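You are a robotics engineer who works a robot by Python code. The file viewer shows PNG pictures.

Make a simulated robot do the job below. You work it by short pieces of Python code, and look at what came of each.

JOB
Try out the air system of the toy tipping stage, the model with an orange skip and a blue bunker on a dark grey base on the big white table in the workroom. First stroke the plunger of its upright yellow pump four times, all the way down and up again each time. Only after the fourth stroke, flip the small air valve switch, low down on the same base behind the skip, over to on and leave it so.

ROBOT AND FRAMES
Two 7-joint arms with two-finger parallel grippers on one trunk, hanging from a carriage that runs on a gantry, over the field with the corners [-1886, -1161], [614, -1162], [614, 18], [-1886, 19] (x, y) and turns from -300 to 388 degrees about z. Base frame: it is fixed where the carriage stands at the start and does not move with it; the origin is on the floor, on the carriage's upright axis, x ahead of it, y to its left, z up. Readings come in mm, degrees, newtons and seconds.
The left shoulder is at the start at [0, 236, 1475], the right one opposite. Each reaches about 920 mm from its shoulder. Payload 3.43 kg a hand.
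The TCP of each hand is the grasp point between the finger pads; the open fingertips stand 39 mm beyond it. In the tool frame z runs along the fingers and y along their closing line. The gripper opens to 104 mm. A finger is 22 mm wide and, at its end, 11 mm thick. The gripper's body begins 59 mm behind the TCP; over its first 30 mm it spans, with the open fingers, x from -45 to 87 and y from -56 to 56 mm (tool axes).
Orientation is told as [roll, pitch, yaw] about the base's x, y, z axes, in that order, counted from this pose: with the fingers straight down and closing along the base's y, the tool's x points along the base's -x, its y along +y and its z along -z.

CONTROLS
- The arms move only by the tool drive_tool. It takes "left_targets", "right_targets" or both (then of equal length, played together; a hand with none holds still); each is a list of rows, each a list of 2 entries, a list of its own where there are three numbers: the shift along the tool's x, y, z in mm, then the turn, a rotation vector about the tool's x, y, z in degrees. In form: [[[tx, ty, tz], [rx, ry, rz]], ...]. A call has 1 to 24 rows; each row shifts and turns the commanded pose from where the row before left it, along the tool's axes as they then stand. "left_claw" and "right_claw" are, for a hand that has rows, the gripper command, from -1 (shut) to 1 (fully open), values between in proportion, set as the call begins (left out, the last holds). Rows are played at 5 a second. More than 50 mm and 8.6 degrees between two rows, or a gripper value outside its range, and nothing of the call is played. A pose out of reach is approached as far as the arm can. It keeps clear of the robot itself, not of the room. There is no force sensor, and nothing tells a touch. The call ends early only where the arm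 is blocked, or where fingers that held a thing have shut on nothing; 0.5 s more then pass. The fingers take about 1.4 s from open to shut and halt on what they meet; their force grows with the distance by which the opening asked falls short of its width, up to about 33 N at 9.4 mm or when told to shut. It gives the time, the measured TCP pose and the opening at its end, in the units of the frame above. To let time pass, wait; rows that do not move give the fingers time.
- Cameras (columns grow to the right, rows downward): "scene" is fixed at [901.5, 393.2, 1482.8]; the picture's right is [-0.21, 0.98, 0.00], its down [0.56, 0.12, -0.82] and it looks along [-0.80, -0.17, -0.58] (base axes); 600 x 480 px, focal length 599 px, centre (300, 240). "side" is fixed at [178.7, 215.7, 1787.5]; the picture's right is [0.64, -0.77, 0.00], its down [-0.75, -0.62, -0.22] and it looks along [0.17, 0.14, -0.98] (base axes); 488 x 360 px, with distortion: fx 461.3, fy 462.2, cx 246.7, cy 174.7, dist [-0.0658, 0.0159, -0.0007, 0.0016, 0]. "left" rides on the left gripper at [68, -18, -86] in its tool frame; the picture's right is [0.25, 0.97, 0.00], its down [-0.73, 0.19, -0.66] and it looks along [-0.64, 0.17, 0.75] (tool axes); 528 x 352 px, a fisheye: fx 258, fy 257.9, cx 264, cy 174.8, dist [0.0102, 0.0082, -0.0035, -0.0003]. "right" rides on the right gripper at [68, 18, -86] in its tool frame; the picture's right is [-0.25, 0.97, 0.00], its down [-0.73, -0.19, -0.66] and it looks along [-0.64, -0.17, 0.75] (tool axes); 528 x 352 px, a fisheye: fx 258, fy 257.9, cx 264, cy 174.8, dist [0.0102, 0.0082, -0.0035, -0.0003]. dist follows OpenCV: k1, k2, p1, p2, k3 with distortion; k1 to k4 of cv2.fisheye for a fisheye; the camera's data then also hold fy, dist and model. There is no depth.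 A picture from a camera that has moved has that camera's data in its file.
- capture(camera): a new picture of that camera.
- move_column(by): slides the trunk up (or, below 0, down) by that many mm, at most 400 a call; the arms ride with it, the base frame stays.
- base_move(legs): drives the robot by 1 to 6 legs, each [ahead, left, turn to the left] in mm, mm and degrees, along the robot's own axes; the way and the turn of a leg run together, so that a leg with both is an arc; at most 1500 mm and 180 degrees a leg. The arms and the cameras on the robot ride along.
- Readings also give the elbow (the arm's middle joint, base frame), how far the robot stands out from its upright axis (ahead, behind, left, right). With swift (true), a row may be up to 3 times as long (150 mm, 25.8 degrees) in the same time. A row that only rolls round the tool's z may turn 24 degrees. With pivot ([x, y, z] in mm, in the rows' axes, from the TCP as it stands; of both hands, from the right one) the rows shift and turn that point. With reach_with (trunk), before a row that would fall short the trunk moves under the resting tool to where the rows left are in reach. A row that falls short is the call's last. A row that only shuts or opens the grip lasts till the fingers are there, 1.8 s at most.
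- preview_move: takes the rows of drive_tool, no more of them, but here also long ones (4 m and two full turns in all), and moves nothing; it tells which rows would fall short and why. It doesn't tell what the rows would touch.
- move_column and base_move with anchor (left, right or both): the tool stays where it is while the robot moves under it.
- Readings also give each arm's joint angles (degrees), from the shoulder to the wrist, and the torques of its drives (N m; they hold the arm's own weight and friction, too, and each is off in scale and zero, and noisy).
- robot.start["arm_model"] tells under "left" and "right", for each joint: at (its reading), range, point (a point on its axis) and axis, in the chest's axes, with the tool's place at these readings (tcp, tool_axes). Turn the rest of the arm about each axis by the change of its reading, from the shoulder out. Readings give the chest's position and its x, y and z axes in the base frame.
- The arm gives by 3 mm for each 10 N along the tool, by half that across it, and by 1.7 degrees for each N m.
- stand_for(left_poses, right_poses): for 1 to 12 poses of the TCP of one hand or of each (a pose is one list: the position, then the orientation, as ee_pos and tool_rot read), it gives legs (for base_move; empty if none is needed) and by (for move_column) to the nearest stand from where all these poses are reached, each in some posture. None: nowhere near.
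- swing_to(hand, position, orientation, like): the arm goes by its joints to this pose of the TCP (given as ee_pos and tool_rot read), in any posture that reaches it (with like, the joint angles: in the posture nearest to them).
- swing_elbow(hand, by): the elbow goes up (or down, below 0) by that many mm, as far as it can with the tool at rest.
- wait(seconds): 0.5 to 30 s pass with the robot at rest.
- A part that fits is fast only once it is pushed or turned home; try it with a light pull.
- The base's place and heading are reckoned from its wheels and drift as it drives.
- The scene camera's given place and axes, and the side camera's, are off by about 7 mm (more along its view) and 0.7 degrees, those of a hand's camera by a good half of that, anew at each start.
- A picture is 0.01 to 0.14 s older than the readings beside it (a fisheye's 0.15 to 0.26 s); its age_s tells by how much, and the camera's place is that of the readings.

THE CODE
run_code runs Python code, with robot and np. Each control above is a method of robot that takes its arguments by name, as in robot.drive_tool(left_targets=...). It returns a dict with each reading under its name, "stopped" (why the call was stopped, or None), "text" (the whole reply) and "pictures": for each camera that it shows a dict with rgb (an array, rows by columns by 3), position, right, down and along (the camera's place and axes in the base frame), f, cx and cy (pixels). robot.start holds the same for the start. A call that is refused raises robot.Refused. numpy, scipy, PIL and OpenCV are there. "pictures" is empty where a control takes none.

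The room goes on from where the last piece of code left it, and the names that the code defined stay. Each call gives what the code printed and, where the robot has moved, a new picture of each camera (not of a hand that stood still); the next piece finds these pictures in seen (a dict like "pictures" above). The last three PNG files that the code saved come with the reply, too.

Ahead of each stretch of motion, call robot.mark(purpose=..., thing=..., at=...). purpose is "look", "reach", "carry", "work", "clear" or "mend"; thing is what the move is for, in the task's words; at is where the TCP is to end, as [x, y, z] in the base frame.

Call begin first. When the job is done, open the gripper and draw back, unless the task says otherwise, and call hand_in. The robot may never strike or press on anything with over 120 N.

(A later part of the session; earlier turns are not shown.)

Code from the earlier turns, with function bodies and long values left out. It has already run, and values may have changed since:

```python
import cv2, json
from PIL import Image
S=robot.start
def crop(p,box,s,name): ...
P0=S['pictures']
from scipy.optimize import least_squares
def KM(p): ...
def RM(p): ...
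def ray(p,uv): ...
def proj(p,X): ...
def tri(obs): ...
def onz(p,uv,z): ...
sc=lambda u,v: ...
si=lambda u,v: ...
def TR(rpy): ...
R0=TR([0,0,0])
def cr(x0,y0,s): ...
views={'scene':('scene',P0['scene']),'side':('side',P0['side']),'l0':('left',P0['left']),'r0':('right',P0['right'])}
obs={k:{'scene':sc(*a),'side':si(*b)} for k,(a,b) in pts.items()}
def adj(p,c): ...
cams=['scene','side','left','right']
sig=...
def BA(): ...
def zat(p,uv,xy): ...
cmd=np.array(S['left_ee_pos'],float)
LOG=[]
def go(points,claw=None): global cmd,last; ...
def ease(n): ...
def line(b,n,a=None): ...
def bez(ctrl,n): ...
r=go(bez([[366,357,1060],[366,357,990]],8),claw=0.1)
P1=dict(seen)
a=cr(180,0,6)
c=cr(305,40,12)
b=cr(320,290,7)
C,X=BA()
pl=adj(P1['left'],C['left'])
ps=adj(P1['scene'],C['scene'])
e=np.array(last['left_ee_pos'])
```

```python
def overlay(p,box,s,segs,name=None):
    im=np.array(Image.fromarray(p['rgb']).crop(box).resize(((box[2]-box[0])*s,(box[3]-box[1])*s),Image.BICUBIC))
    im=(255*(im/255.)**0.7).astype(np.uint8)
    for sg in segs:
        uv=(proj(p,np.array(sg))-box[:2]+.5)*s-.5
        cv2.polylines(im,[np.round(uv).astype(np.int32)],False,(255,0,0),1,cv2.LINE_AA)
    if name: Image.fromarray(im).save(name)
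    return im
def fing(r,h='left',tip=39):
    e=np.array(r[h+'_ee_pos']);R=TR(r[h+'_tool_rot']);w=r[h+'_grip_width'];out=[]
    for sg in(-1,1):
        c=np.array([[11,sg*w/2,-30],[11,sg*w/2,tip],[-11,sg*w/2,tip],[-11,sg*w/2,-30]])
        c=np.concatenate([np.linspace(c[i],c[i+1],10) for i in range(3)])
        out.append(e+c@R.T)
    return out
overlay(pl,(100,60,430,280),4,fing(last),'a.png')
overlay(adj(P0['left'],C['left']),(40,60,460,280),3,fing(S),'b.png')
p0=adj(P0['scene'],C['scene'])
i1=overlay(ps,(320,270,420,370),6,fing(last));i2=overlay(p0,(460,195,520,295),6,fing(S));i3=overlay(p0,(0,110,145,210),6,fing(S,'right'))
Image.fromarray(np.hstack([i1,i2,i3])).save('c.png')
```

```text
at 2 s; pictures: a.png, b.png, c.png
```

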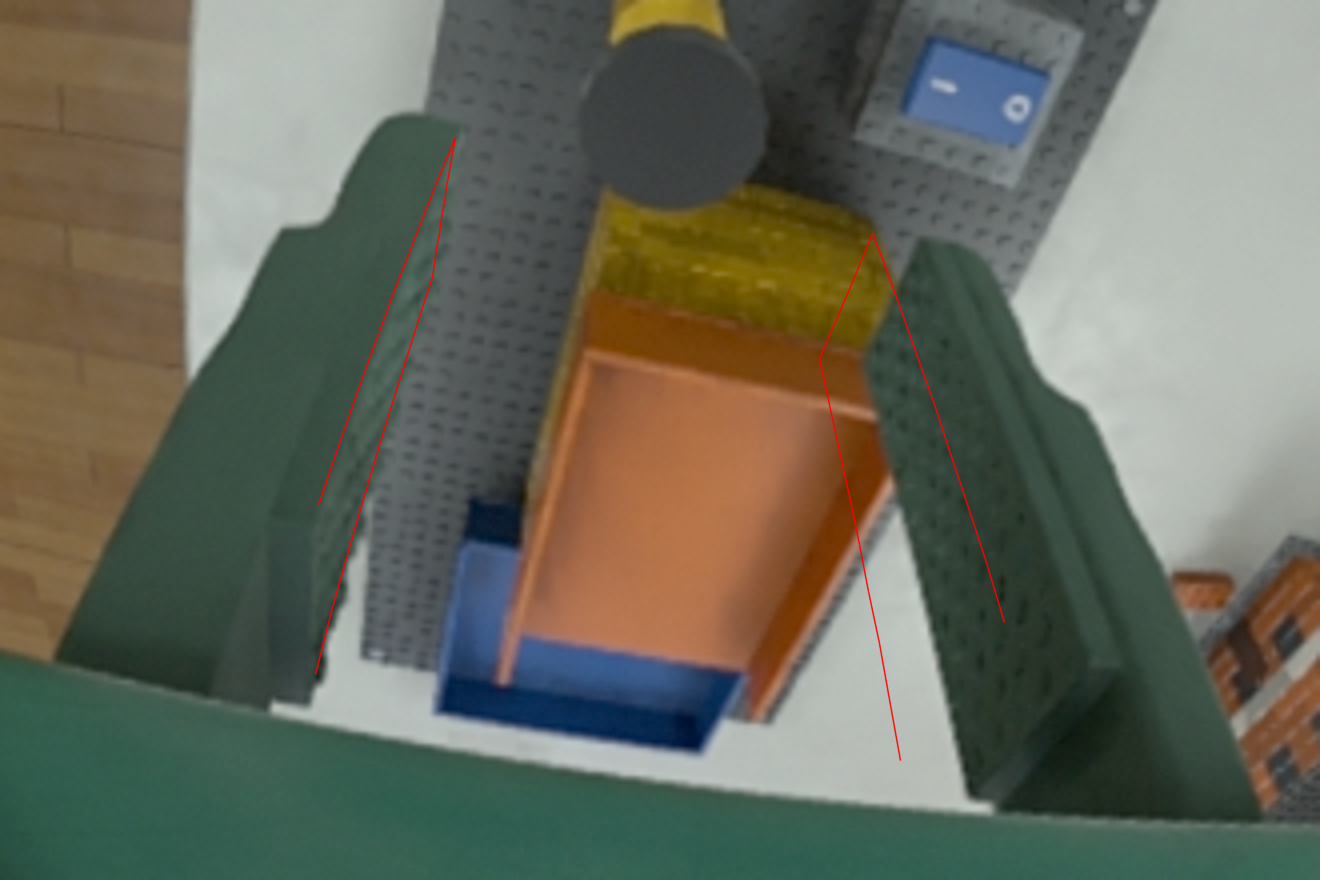

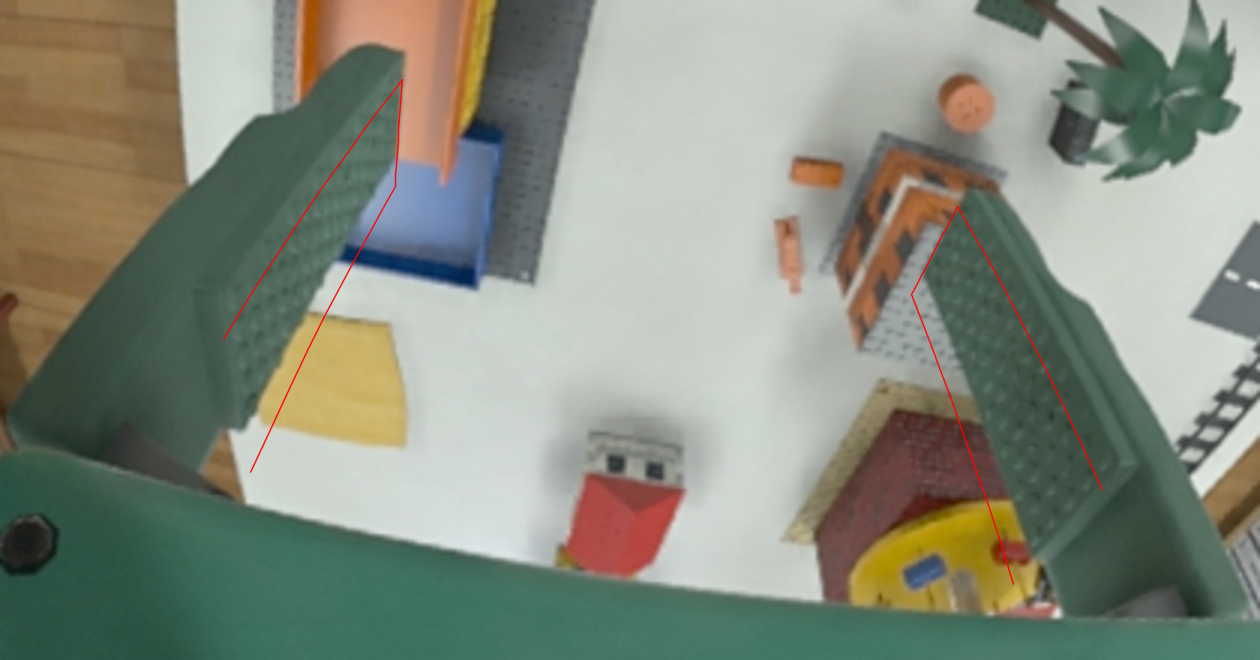

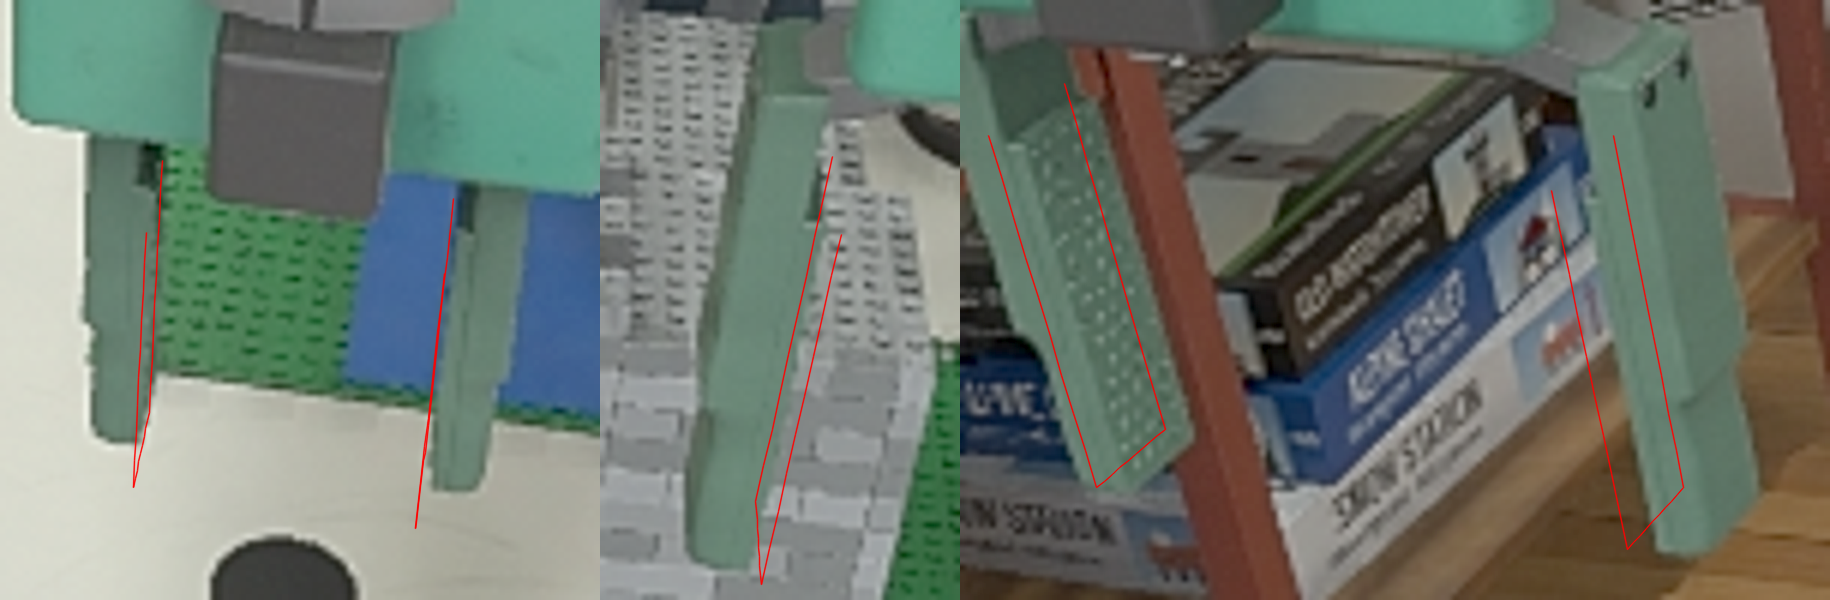

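```python
f1=cr(100,60,4);f0=cr(40,60,3);s1=cr(320,270,6);s2=cr(460,195,6);s3=cr(0,110,6)
r1=LOG[0][1]
# view, reading, hand, side(y), xsign(tool), root?, uv
FO=[('l1',r1,'left',-1,1,0,f1(462,127)),('l1',r1,'left',1,1,0,f1(921,238)),('l1',r1,'left',1,-1,0,f1(866,352)),
('l1',r1,'left',-1,1,1,f1(318,520)),('l1',r1,'left',1,1,1,f1(1092,668)),('l1',r1,'left',-1,-1,1,f1(312,702)),('l1',r1,'left',1,-1,1,f1(970,797)),
('l0',S,'left',-1,1,0,f0(404,52)),('l0',S,'left',1,1,0,f0(966,188)),('l0',S,'left',-1,-1,0,f0(397,158)),('l0',S,'left',1,-1,0,f0(924,265)),
('l0',S,'left',-1,1,1,f0(221,293)),('l0',S,'left',1,1,1,f0(1118,465)),('l0',S,'left',-1,-1,1,f0(246,424)),('l0',S,'left',1,-1,1,f0(1037,553)),
('scene',r1,'left',-1,-1,0,s1(141,443)),('scene',r1,'left',1,-1,0,s1(433,489)),('scene',S,'left',-1,-1,0,s2(150,568)),
('scene',S,'right',-1,-1,0,s3(160,495)),('scene',S,'right',-1,1,0,s3(235,440)),('scene',S,'right',1,-1,0,s3(697,550)),
('r0',S,'right',-1,1,0,(168,128.5)),('r0',S,'right',-1,-1,0,(182,155)),('r0',S,'right',1,1,0,(350,85)),('r0',S,'right',1,-1,0,(352,119))]
def BA2(verbose=True):
    names=list(obs)
    X0=np.array([tri([(views[v][1],uv) for v,uv in obs[n].items()])[0] for n in names])
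    g0=np.array([10.5,11,70,0.5,39,39.]);gs=np.array([1,1,20,1,0.7,10])
    def fp(g,r,h,sy,sx,root):
        w=r[h+'_grip_width'];tz=g[4] if w>100 else g[5]
        return np.array(r[h+'_ee_pos'])+TR(r[h+'_tool_rot'])@[sx*g[root],sy*(w/2+g[3]),tz-root*g[2]]
    def f(x):
        C=dict(zip(cams,x[:24].reshape(4,6)));g=x[24:30];X=x[30:].reshape(-1,3)
        r=[C[c]/sig[c] for c in cams]+[(g-g0)/gs]
        V={v:adj(p,C[c]) for v,(c,p) in views.items()}
        for n,Xi in zip(names,X):
            for v,uv in obs[n].items(): r.append((proj(V[v],Xi)[0]-uv)/0.5)
        D=dict(zip(names,X))
        for grp in (['screwR','screwL','screwFL','screwFR'],['skipR','skipL','skipFR','skipFL']):
            z=np.array([D[n][2] for n in grp]);r.append((z-z.mean())/0.5)
        for v,rr,h,sy,sx,root,uv in FO: r.append((proj(V[v],fp(g,rr,h,sy,sx,root))[0]-uv)/1.0)
        return np.concatenate(r)
    s=least_squares(f,np.r_[np.zeros(24),g0,X0.ravel()],loss='soft_l1',f_scale=2)
    sd=np.sqrt(np.diag(np.linalg.inv(s.jac.T@s.jac)))[30:].reshape(-1,3)
    C=dict(zip(cams,s.x[:24].reshape(4,6)));X=dict(zip(names,s.x[30:].reshape(-1,3)))
    for c in cams: print(c,np.round(C[c],2).tolist())
    print('g',s.x[24:30]);print(np.linalg.norm(s.fun[-2*len(FO):].reshape(-1,2),axis=1))
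    for n,d in zip(names,sd): print(n,X[n],d,{v:round(float(np.linalg.norm(proj(adj(views[v][1],C[views[v][0]]),X[n])[0]-uv)),1) for v,uv in obs[n].items()})
    return C,X,s.x[24:30]
C,X,G=BA2()
```

```text
scene [-5.4, 0.64, -7.46, -0.25, 0.22, -0.26]
side [1.35, -2.39, -0.05, -0.34, -0.24, -0.37]
left [-4.41, 5.13, 4.48, -0.37, -0.61, -0.24]
right [3.82, -0.78, -1.0, 0.21, -0.09, -0.1]
g [10.2 10.2 69.2  1.1 39.2 30.2]
[1.6 2.1 3.  4.2 3.5 2.3 1.5 2.2 3.  2.  2.9 2.5 4.8 2.5 3.2 0.5 0.6 0.7
 0.8 1.5 0.5 0.3 0.2 0.3 1.6]
cap [368.1 358.  913.2] [0.5 0.4 1.2] {'scene': 0.1, 'side': 0.5, 'l1': 0.2}
I [367.  428.1 839.7] [0.7 0.7 1.5] {'scene': 0.2, 'side': 0.4, 'l1': 0.2}
O [367.  450.  837.3] [0.7 0.8 1.5] {'scene': 0.1, 'side': 0.2, 'l1': 0.1}
screwR [335.3 310.5 802.6] [0.7 0.6 1.6] {'scene': 0.1, 'side': 0.1, 'l1': 0.1}
screwL [334.8 486.3 802.6] [0.9 1.  1.6] {'scene': 0.0, 'side': 0.1, 'l1': 0.1}
cornerR [327.2 302.8 801. ] [0.7 0.6 1.8] {'scene': 0.1, 'side': 0.3, 'l1': 0.2}
cornerL [327.2 494.4 800.9] [0.9 1.  1.8] {'scene': 0.1, 'side': 0.5, 'l1': 0.3}
skipR [434.2 356.8 888.4] [0.6 0.5 1.2] {'scene': 0.2, 'side': 0.4, 'l0': 0.8, 'r0': 0.3, 'l1': 0.2}
skipL [434.2 439.1 888.6] [0.8 0.7 1.2] {'scene': 0.4, 'side': 0.6, 'l0': 0.4, 'r0': 0.1}
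blockBL [343.4 462.1 830.1] [0.8 0.9 1.6] {'scene': 0.3, 'side': 0.4, 'l1': 0.1}
blockBR [343.9 414.6 830.2] [0.7 0.7 1.6] {'scene': 0.2, 'side': 0.8, 'l1': 0.5}
skipFR [558.6 357.5 888.5] [1.2 1.2 1.3] {'side': 0.2, 'r0': 0.3}
skipFL [559.6 438.7 888.6] [1.1 1.  1.3] {'side': 0.3, 'r0': 0.1, 'l0': 0.3}
screwFL [671.7 485.5 802.6] [1.7 1.4 1.7] {'side': 0.3, 'r0': 0.4, 'l0': 0.3}
screwFR [671.8 311.2 802.7] [1.7 1.4 1.7] {'side': 0.2, 'r0': 0.2}
bunkFL [671.2 456.9 828.6] [1.9 1.4 2.5] {'side': 0.1, 'r0': 0.0, 'l0': 0.1}
bunkFR [671.6 339.5 827.2] [2.7 1.9 4.1] {'side': 0.1, 'r0': 0.1}
rkI_b [356.9 421.4 839.9] [0.7 0.7 1.5] {'l1': 0.1, 'scene': 0.1}
rkI_f [377.6 422.2 838.7] [0.7 0.7 1.5] {'l1': 0.2, 'scene': 0.3}
rkO_b [356.7 456.3 835.4] [0.8 0.8 1.6] {'l1': 0.0, 'scene': 0.0}
rkO_f [378.  456.4 834.4] [0.8 0.8 1.5] {'l1': 0.1, 'scene': 0.1}
at 2 s; pictures: none, as the robot has not moved
```

```python
robot.mark(purpose='reach',thing='plunger of the yellow pump',at=[367,358,921])
r2=go(line([367,358.4,922],4))
P2={k:robot.capture(camera=k)['pictures'][k] for k in('left','scene')}
def circ(c,r): 
    t=np.linspace(0,2*np.pi,40);return np.array(c)+np.c_[r*np.cos(t),r*np.sin(t),0*t]
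segs=fing(last,tip=30)+[circ(X['cap'],15.6)]
overlay(adj(P2['left'],C['left']),(100,40,430,280),4,segs,'a.png')
overlay(adj(P2['scene'],C['scene']),(315,320,445,440),8,segs,'b.png')
```

```text
t 3.3 stopped None cmd [367.  358.4 922. ] at [367.5 359.7 922.8] err [0.5 1.3 0.8] rot [0.1, 0.0, 0.0] w 57.5
  q [18.4, -8.0, 5.8, 95.2, 142.5, 113.6, 124.2] tau [1.4, 9.56, 9.88, 8.59, 0.22, 0.08, 0.24] elbow [6.9, 236.3, 1155.4] chest [0.1, -0.0, 1476.6]
at 3 s; pictures: scene, left, side, a.png, b.png
```

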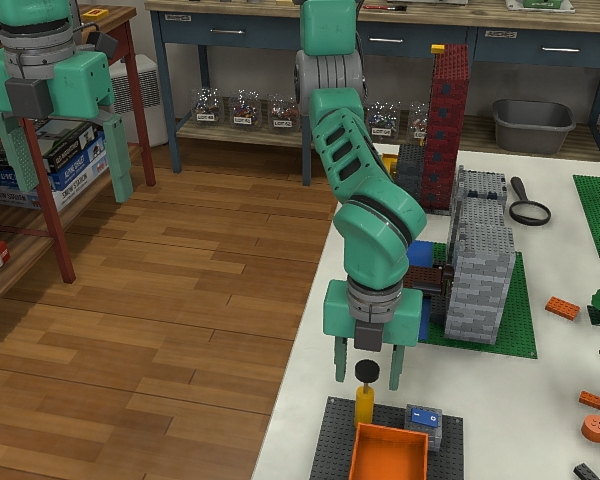

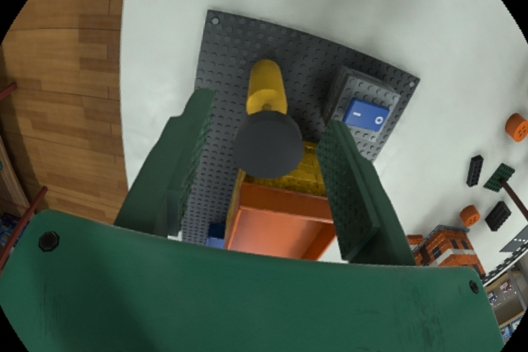

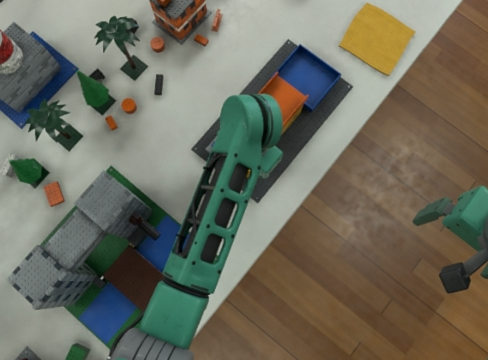

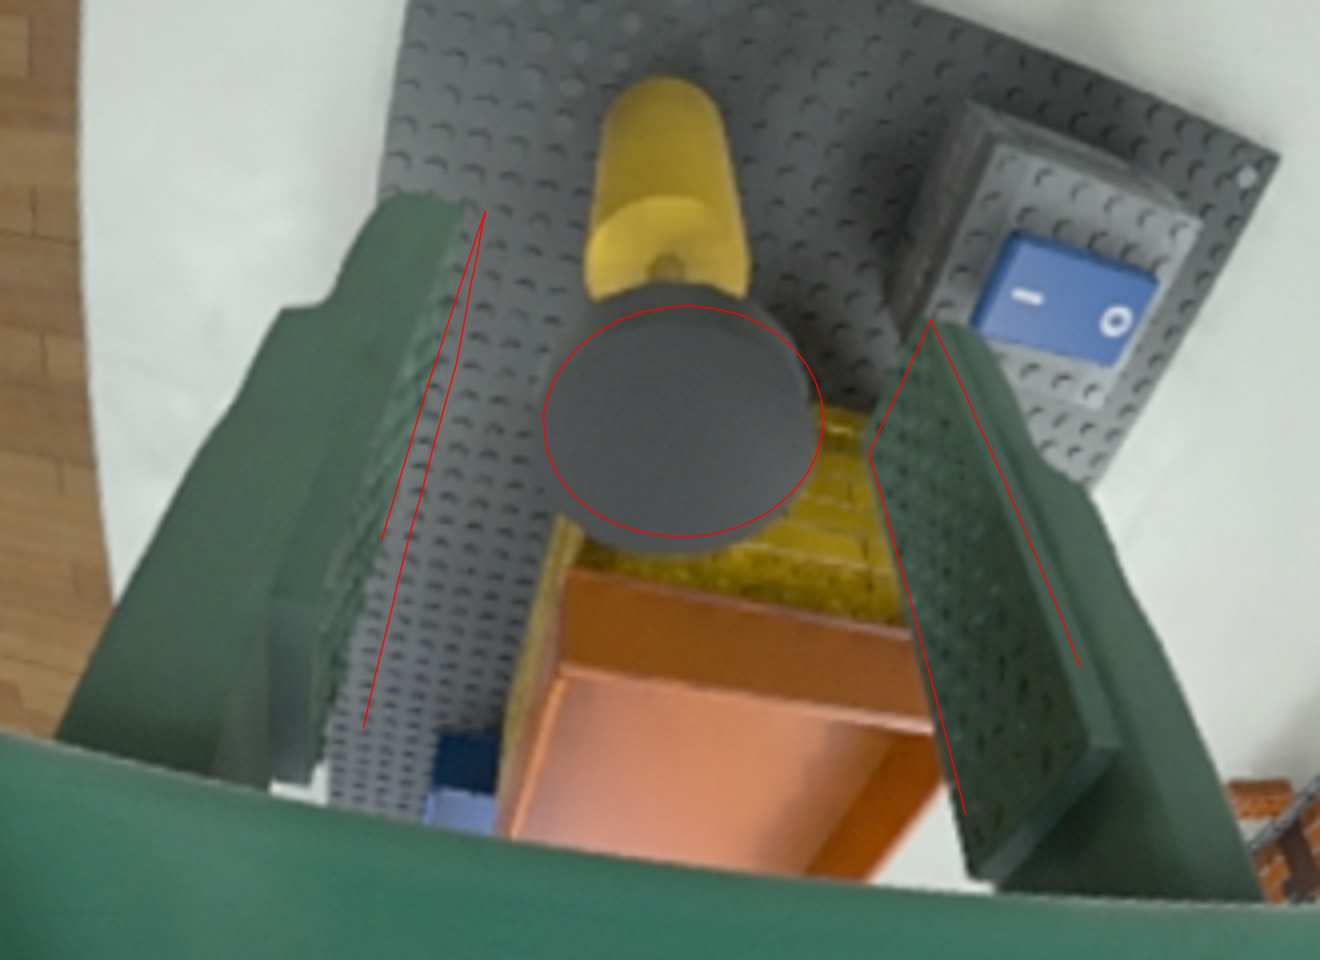

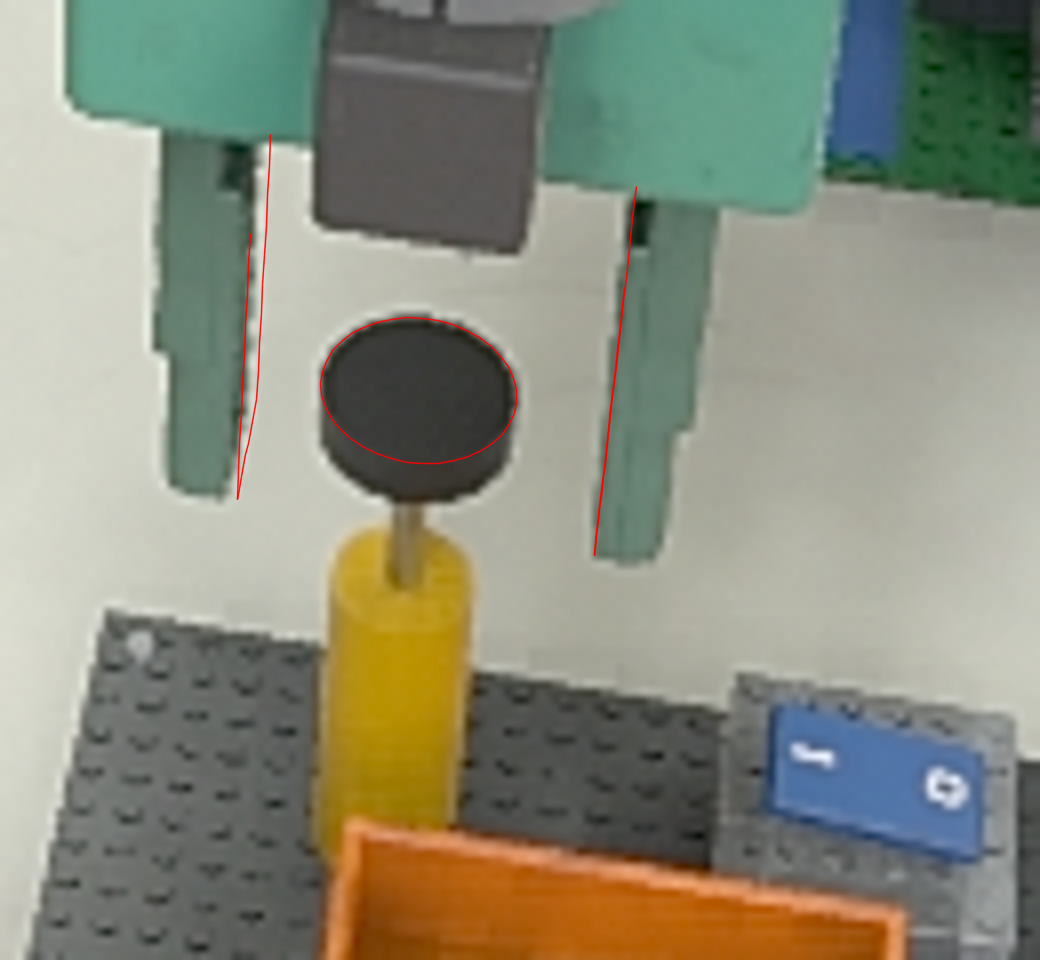

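```python
f2=cr(100,40,4);s4=cr(315,320,8)
views['l2']=('left',P2['left'])
for n,uv in {'cap':f2(678,440),'I':f2(1027,297),'O':f2(1115,320),'screwL':f2(1247,176),'cornerL':f2(1282,156),'skipR':f2(562,668),'screwR':(215.5,21),'rkI_b':f2(1021,239),'rkI_f':f2(980,332),'rkO_b':f2(1160,285),'rkO_f':f2(1114,369)}.items(): obs[n]['l2']=uv
obs['barrelTop']={'l2':f2(667,272),'scene':s4(404,580)}
FO+=[('scene',r2,'left',-1,-1,0,s4(228,499)),('scene',r2,'left',1,-1,0,s4(593,560))]
C,X,G=BA2()
```

```text
scene [-3.6, 1.67, -6.47, -0.34, 0.37, -0.29]
side [-0.34, -0.58, 0.05, -0.53, -0.43, -0.4]
left [-3.8, 3.82, 4.25, 0.24, -0.33, -0.21]
right [3.66, -1.16, -1.64, 0.44, -0.11, -0.29]
g [10.2 10.4 68.7  1.2 39.1 30.2]
[1.9 1.7 2.5 4.7 4.1 2.4 2.4 1.9 3.6 2.1 3.2 2.6 4.4 3.1 2.3 0.6 0.2 0.5
 0.6 1.7 0.4 0.5 0.3 0.4 1.9 0.5 1.6]
cap [368.7 357.6 914.3] [0.5 0.3 1. ] {'scene': 0.0, 'side': 1.1, 'l1': 0.7, 'l2': 0.2}
I [368.8 427.  842.6] [0.5 0.6 1.3] {'scene': 0.1, 'side': 0.5, 'l1': 0.7, 'l2': 0.7}
O [368.7 448.7 839.9] [0.6 0.6 1.2] {'scene': 0.3, 'side': 0.2, 'l1': 0.5, 'l2': 0.5}
screwR [337.2 310.7 805.9] [0.5 0.4 1.3] {'scene': 0.5, 'side': 0.5, 'l1': 0.5, 'l2': 0.5}
screwL [337.1 484.8 805.9] [0.6 0.8 1.3] {'scene': 0.1, 'side': 0.1, 'l1': 0.6, 'l2': 0.4}
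cornerR [328.7 302.8 803.5] [0.6 0.6 1.7] {'scene': 0.4, 'side': 0.5, 'l1': 0.5}
cornerL [329.4 492.7 804. ] [0.6 0.8 1.4] {'scene': 0.2, 'side': 0.2, 'l1': 0.5, 'l2': 0.3}
skipR [435.4 356.5 890.5] [0.6 0.4 1. ] {'scene': 0.3, 'side': 0.3, 'l0': 1.2, 'r0': 0.1, 'l1': 1.3, 'l2': 0.4}
skipL [435.8 438.7 890.9] [0.7 0.6 1.1] {'scene': 0.4, 'side': 0.7, 'l0': 0.6, 'r0': 0.0}
blockBL [344.9 460.8 832.3] [0.7 0.7 1.4] {'scene': 0.1, 'side': 0.7, 'l1': 0.2}
blockBR [345.2 413.7 832.4] [0.6 0.6 1.4] {'scene': 0.3, 'side': 0.9, 'l1': 0.5}
skipFR [560.1 356.9 890.7] [1.1 1.1 1.2] {'side': 0.2, 'r0': 0.2}
skipFL [561.4 438.1 890.8] [1.  0.9 1.2] {'side': 0.5, 'r0': 0.2, 'l0': 0.5}
screwFL [673.9 484.4 806. ] [1.5 1.2 1.4] {'side': 0.5, 'r0': 0.2, 'l0': 0.2}
screwFR [673.2 310.4 806. ] [1.6 1.3 1.4] {'side': 0.2, 'r0': 0.2}
bunkFL [672.8 455.8 832.6] [1.8 1.2 2.4] {'side': 0.1, 'r0': 0.2, 'l0': 0.3}
bunkFR [672.9 338.7 830.5] [2.6 1.8 4. ] {'side': 0.2, 'r0': 0.2}
rkI_b [358.5 420.5 842.6] [0.5 0.6 1.3] {'l1': 0.6, 'scene': 0.2, 'l2': 0.4}
rkI_f [379.1 421.5 841.7] [0.6 0.6 1.2] {'l1': 0.8, 'scene': 0.5, 'l2': 0.6}
rkO_b [358.9 454.9 838.6] [0.6 0.7 1.3] {'l1': 1.1, 'scene': 0.3, 'l2': 0.7}
rkO_f [379.9 455.3 837.7] [0.6 0.7 1.3] {'l1': 1.0, 'scene': 0.2, 'l2': 0.7}
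barrelTop [369.9 357.5 870.6] [0.5 0.4 1.2] {'l2': 0.1, 'scene': 0.3}
at 3 s; pictures: none, as the robot has not moved
```

```python
robot.mark(purpose='reach',thing='plunger of the yellow pump',at=[369,358,921])
r3=go([[368.5,357,920.5]]*4,claw=-0.65)
def look(tag=''):
    P={k:robot.capture(camera=k)['pictures'][k] for k in('left','scene')}
    i1=overlay(P['left'],(160,20,400,220),4,[]);i2=overlay(P['scene'],(325,345,450,445),8,[])
    Image.fromarray(np.hstack([i1,i2])).save(f'v{tag}.png');return P
P3=look()
```

```text
t 4.3 stopped None cmd [368.5 357.  920.5] at [369.1 358.6 920.8] err [0.6 1.6 0.3] rot [0.2, -0.2, -0.1] w 32.1
  q [18.2, -7.8, 5.7, 94.8, 142.6, 113.3, 124.6] tau [1.1, 10.46, 10.09, 8.57, 0.37, 0.31, 0.27] elbow [11.6, 239.5, 1152.8] chest [-0.0, 0.1, 1476.5]
at 4 s; pictures: scene, left, side, v.png
```

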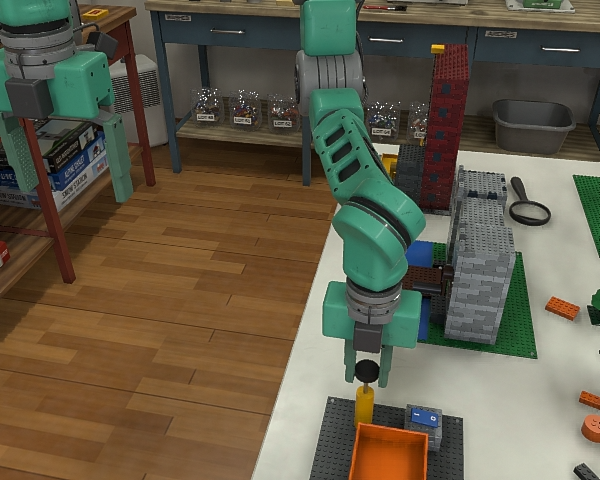

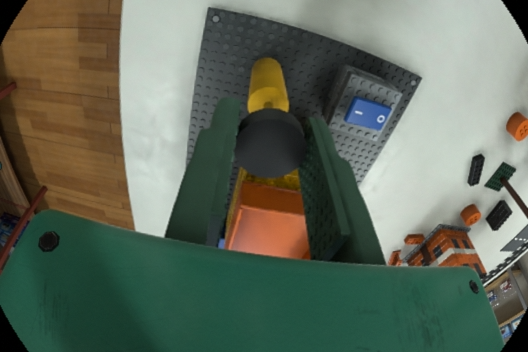

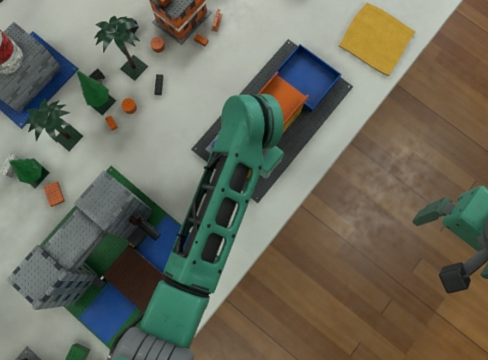

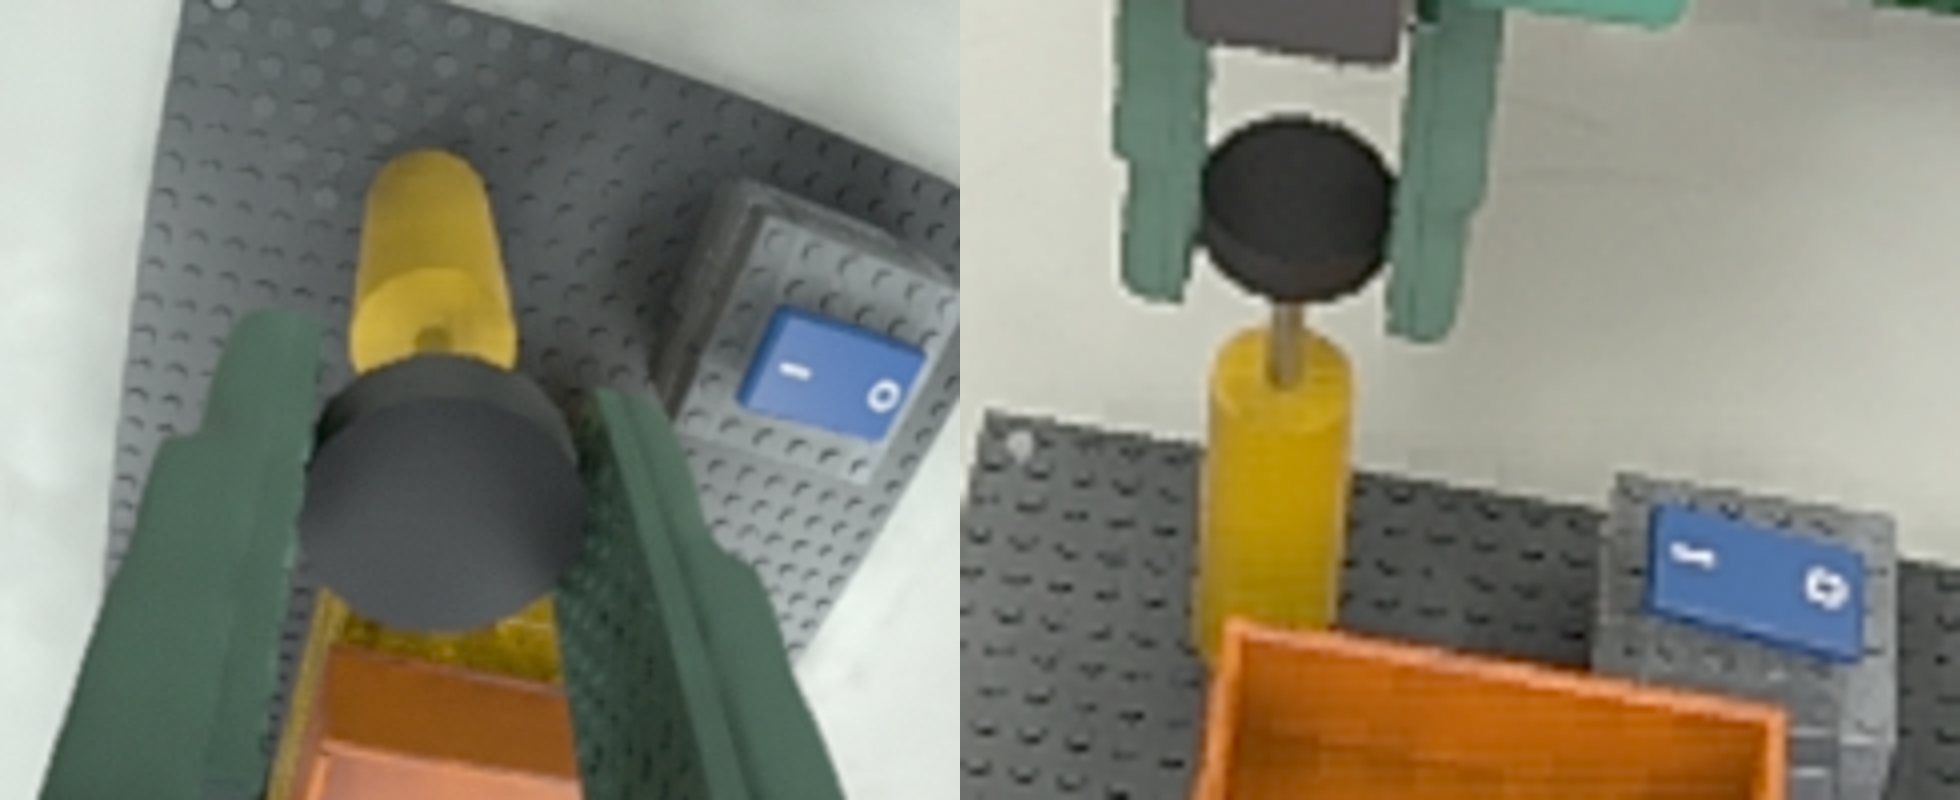

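```python
robot.mark(purpose='work',thing='plunger of the yellow pump, stroke 1 down',at=[369,358,888])
r4=go(line([368.8,357.6,888.5],4))
P4=look()
```

```text
t 5.5 stopped None cmd [368.8 357.6 888.5] at [368.6 358.1 891. ] err [-0.2  0.5  2.5] rot [0.2, -0.2, -0.1] w 32.1
  q [18.2, -6.3, 3.6, 91.1, 145.9, 107.0, 127.8] tau [0.04, 9.41, 8.24, 6.6, 0.54, -0.16, 0.31] elbow [9.7, 239.8, 1155.4] chest [-0.2, 0.3, 1476.6]
at 6 s; pictures: scene, left, side, v.png
```

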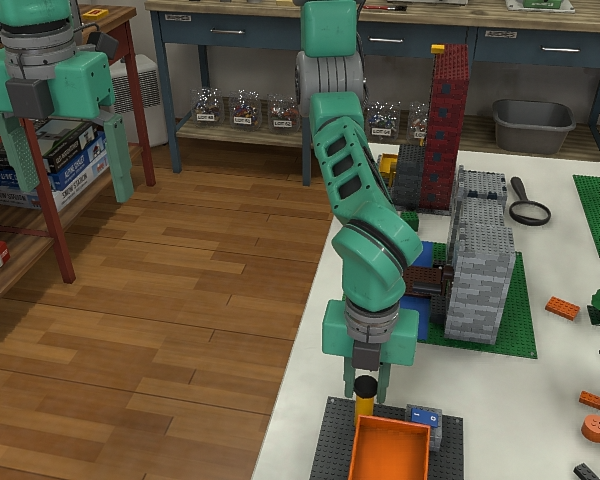

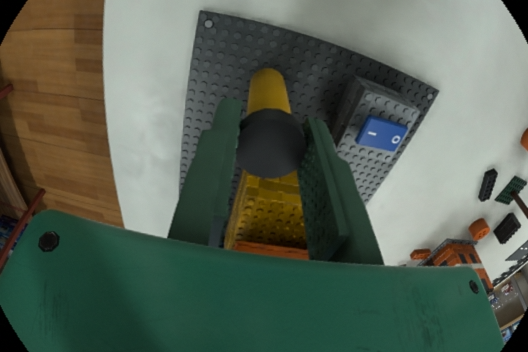

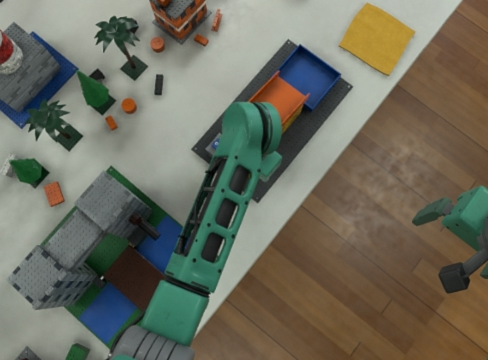

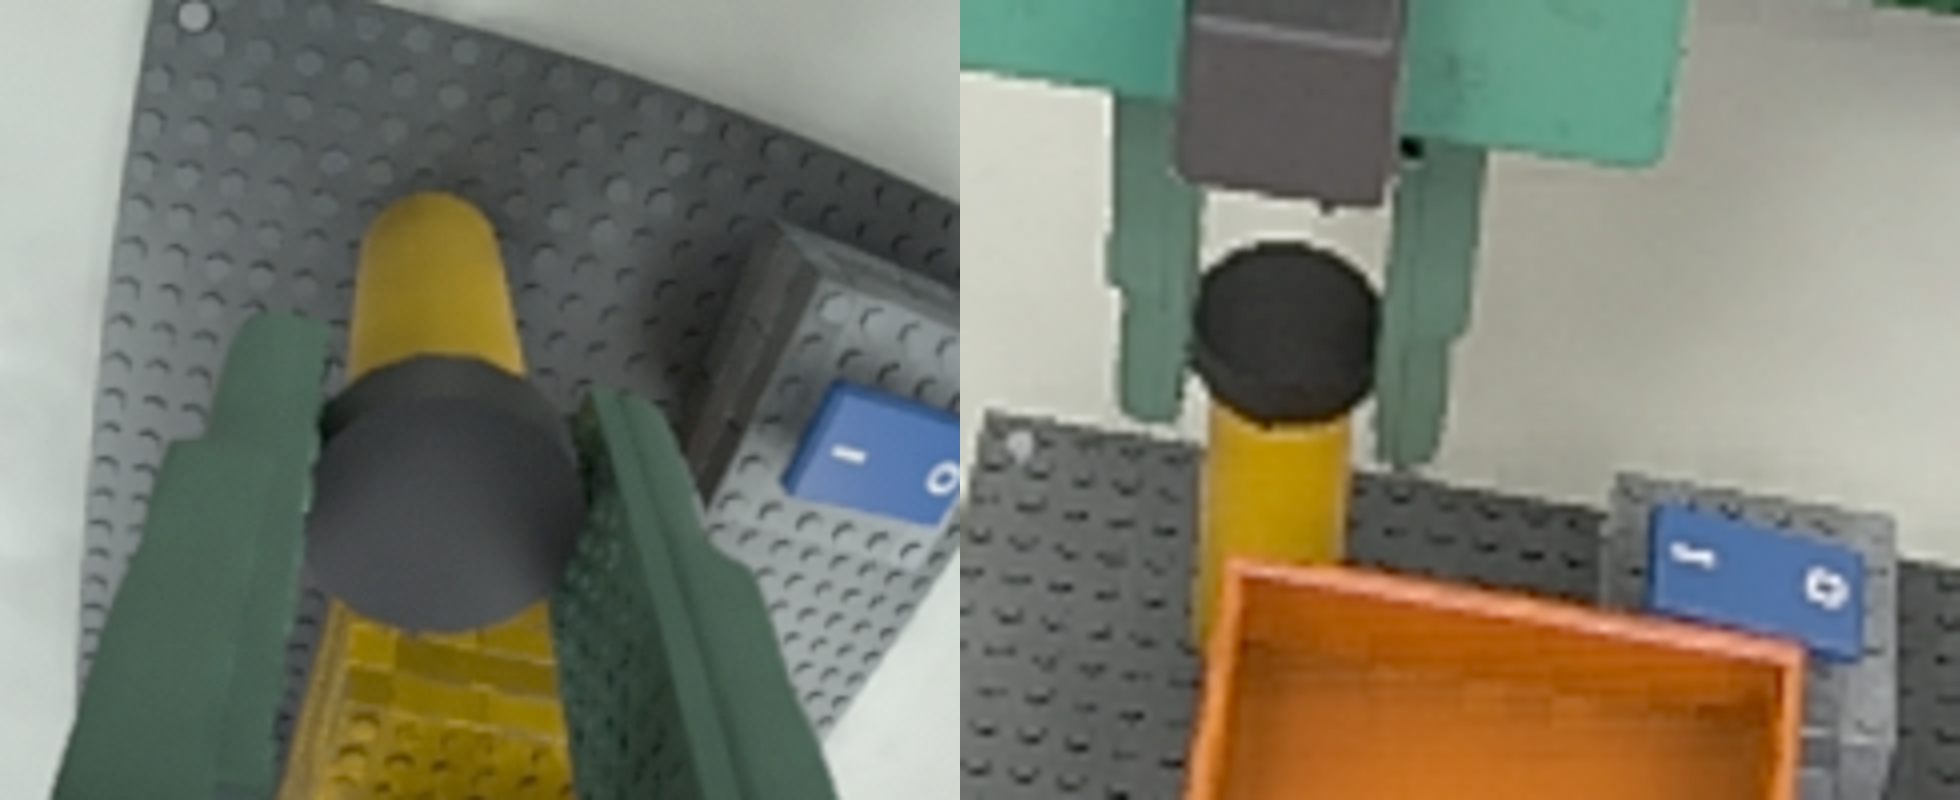

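```python
robot.mark(purpose='work',thing='plunger of the yellow pump, stroke 1 down',at=[369,358,886])
r5=go([[368.8,357.6,884]])
P5=look()
P5['side']=robot.capture(camera='side')['pictures']['side']
crop(P5['side'],(230,30,360,150),8,'a.png')
```

```text
t 6.1 stopped None cmd [368.8 357.6 884. ] at [367.6 357.5 890.3] err [-1.2 -0.1  6.3] rot [0.2, -0.2, -0.1] w 32.1
  q [18.2, -6.2, 3.6, 90.9, 145.9, 106.8, 127.9] tau [1.14, 8.33, 6.62, 4.1, 0.23, -1.12, 0.33] elbow [9.7, 239.8, 1155.4] chest [-0.4, 0.1, 1476.8]
at 6 s; pictures: scene, side, v.png, a.png
```

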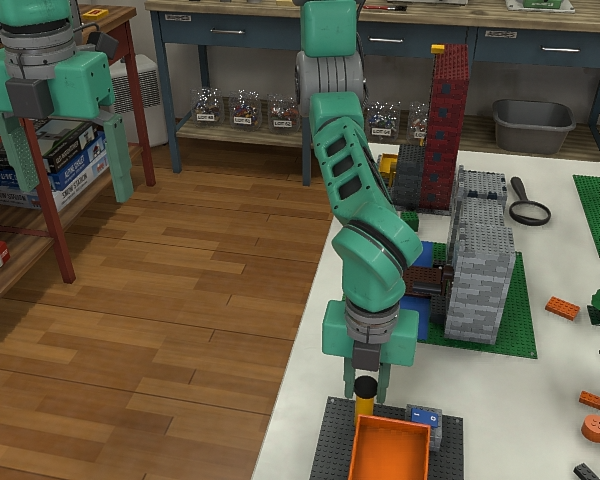

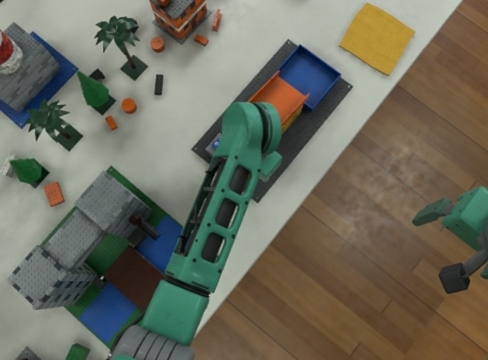

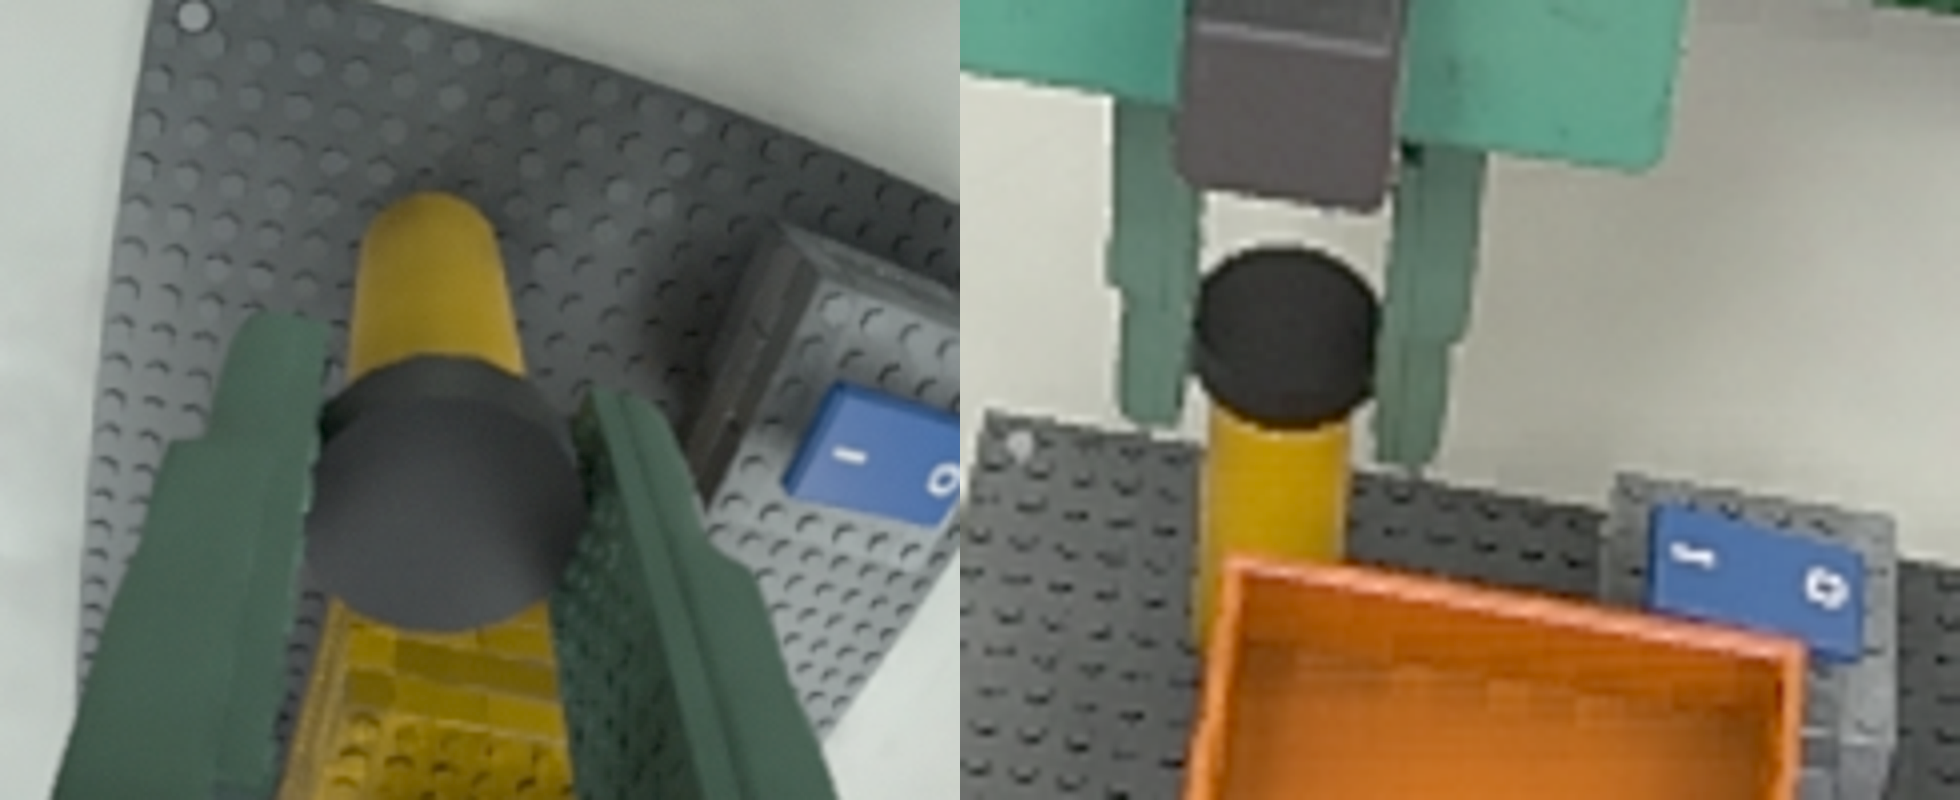

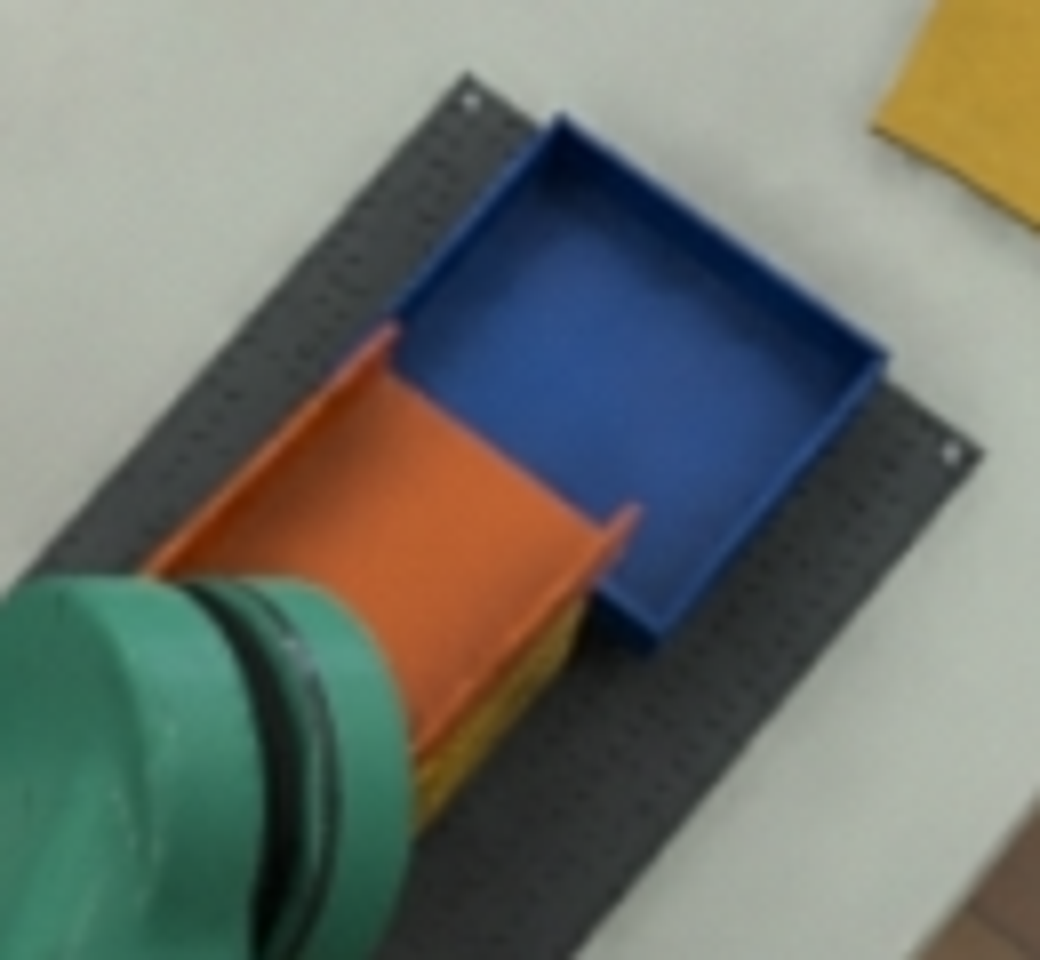

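```python
ends=[]
def snap():
    p=robot.capture(camera='scene')['pictures']['scene'];ends.append(p);return p
def up(i):
    robot.mark(purpose='work',thing=f'plunger of the yellow pump, stroke {i} up',at=[369,358,921])
    r=go(line([368.8,358,922.5],4));snap()
    assert r['stopped'] is None and r['left_ee_pos'][2]>919.5 and r['left_grip_width']>28
def down(i):
    robot.mark(purpose='work',thing=f'plunger of the yellow pump, stroke {i} down',at=[369,358,890])
    r=go(line([368.8,357.8,885],4));snap()
    assert r['stopped'] is None and r['left_ee_pos'][2]<891.5 and r['left_grip_width']>28
def strip(ps,name): Image.fromarray(np.hstack([overlay(p,(340,345,400,440),7,[]) for p in ps])).save(name)
up(1);down(2);up(2)
strip([P3['scene']]+ends,'a.png')
```

```text
t 7.1 stopped None cmd [368.8 358.  922.5] at [368.9 357.8 920.7] err [ 0.1 -0.2 -1.8] rot [0.2, -0.1, -0.1] w 32.1
  q [18.3, -8.0, 6.1, 94.7, 142.6, 113.3, 124.5] tau [1.0, 10.69, 10.61, 8.79, 0.28, 0.62, 0.2] elbow [10.0, 238.8, 1157.4] chest [0.2, -0.0, 1476.3]
t 8.3 stopped None cmd [368.8 357.8 885. ] at [369.5 357.3 890.6] err [ 0.7 -0.5  5.6] rot [0.1, -0.2, -0.1] w 32.1
  q [18.2, -6.3, 3.9, 90.7, 146.0, 106.8, 127.9] tau [0.25, 8.82, 6.75, 4.2, 0.52, -0.83, 0.31] elbow [12.4, 240.2, 1154.2] chest [-0.4, 0.2, 1476.8]
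t 9.5 stopped None cmd [368.8 358.  922.5] at [368.9 358.4 920.9] err [ 0.1  0.4 -1.6] rot [0.2, -0.1, -0.1] w 32.1
  q [18.3, -8.1, 6.4, 94.5, 142.6, 113.3, 124.5] tau [1.08, 10.86, 11.15, 9.42, 0.14, 0.77, 0.14] elbow [7.1, 239.9, 1154.3] chest [0.2, -0.0, 1476.3]
at 10 s; pictures: scene, left, side, a.png
```

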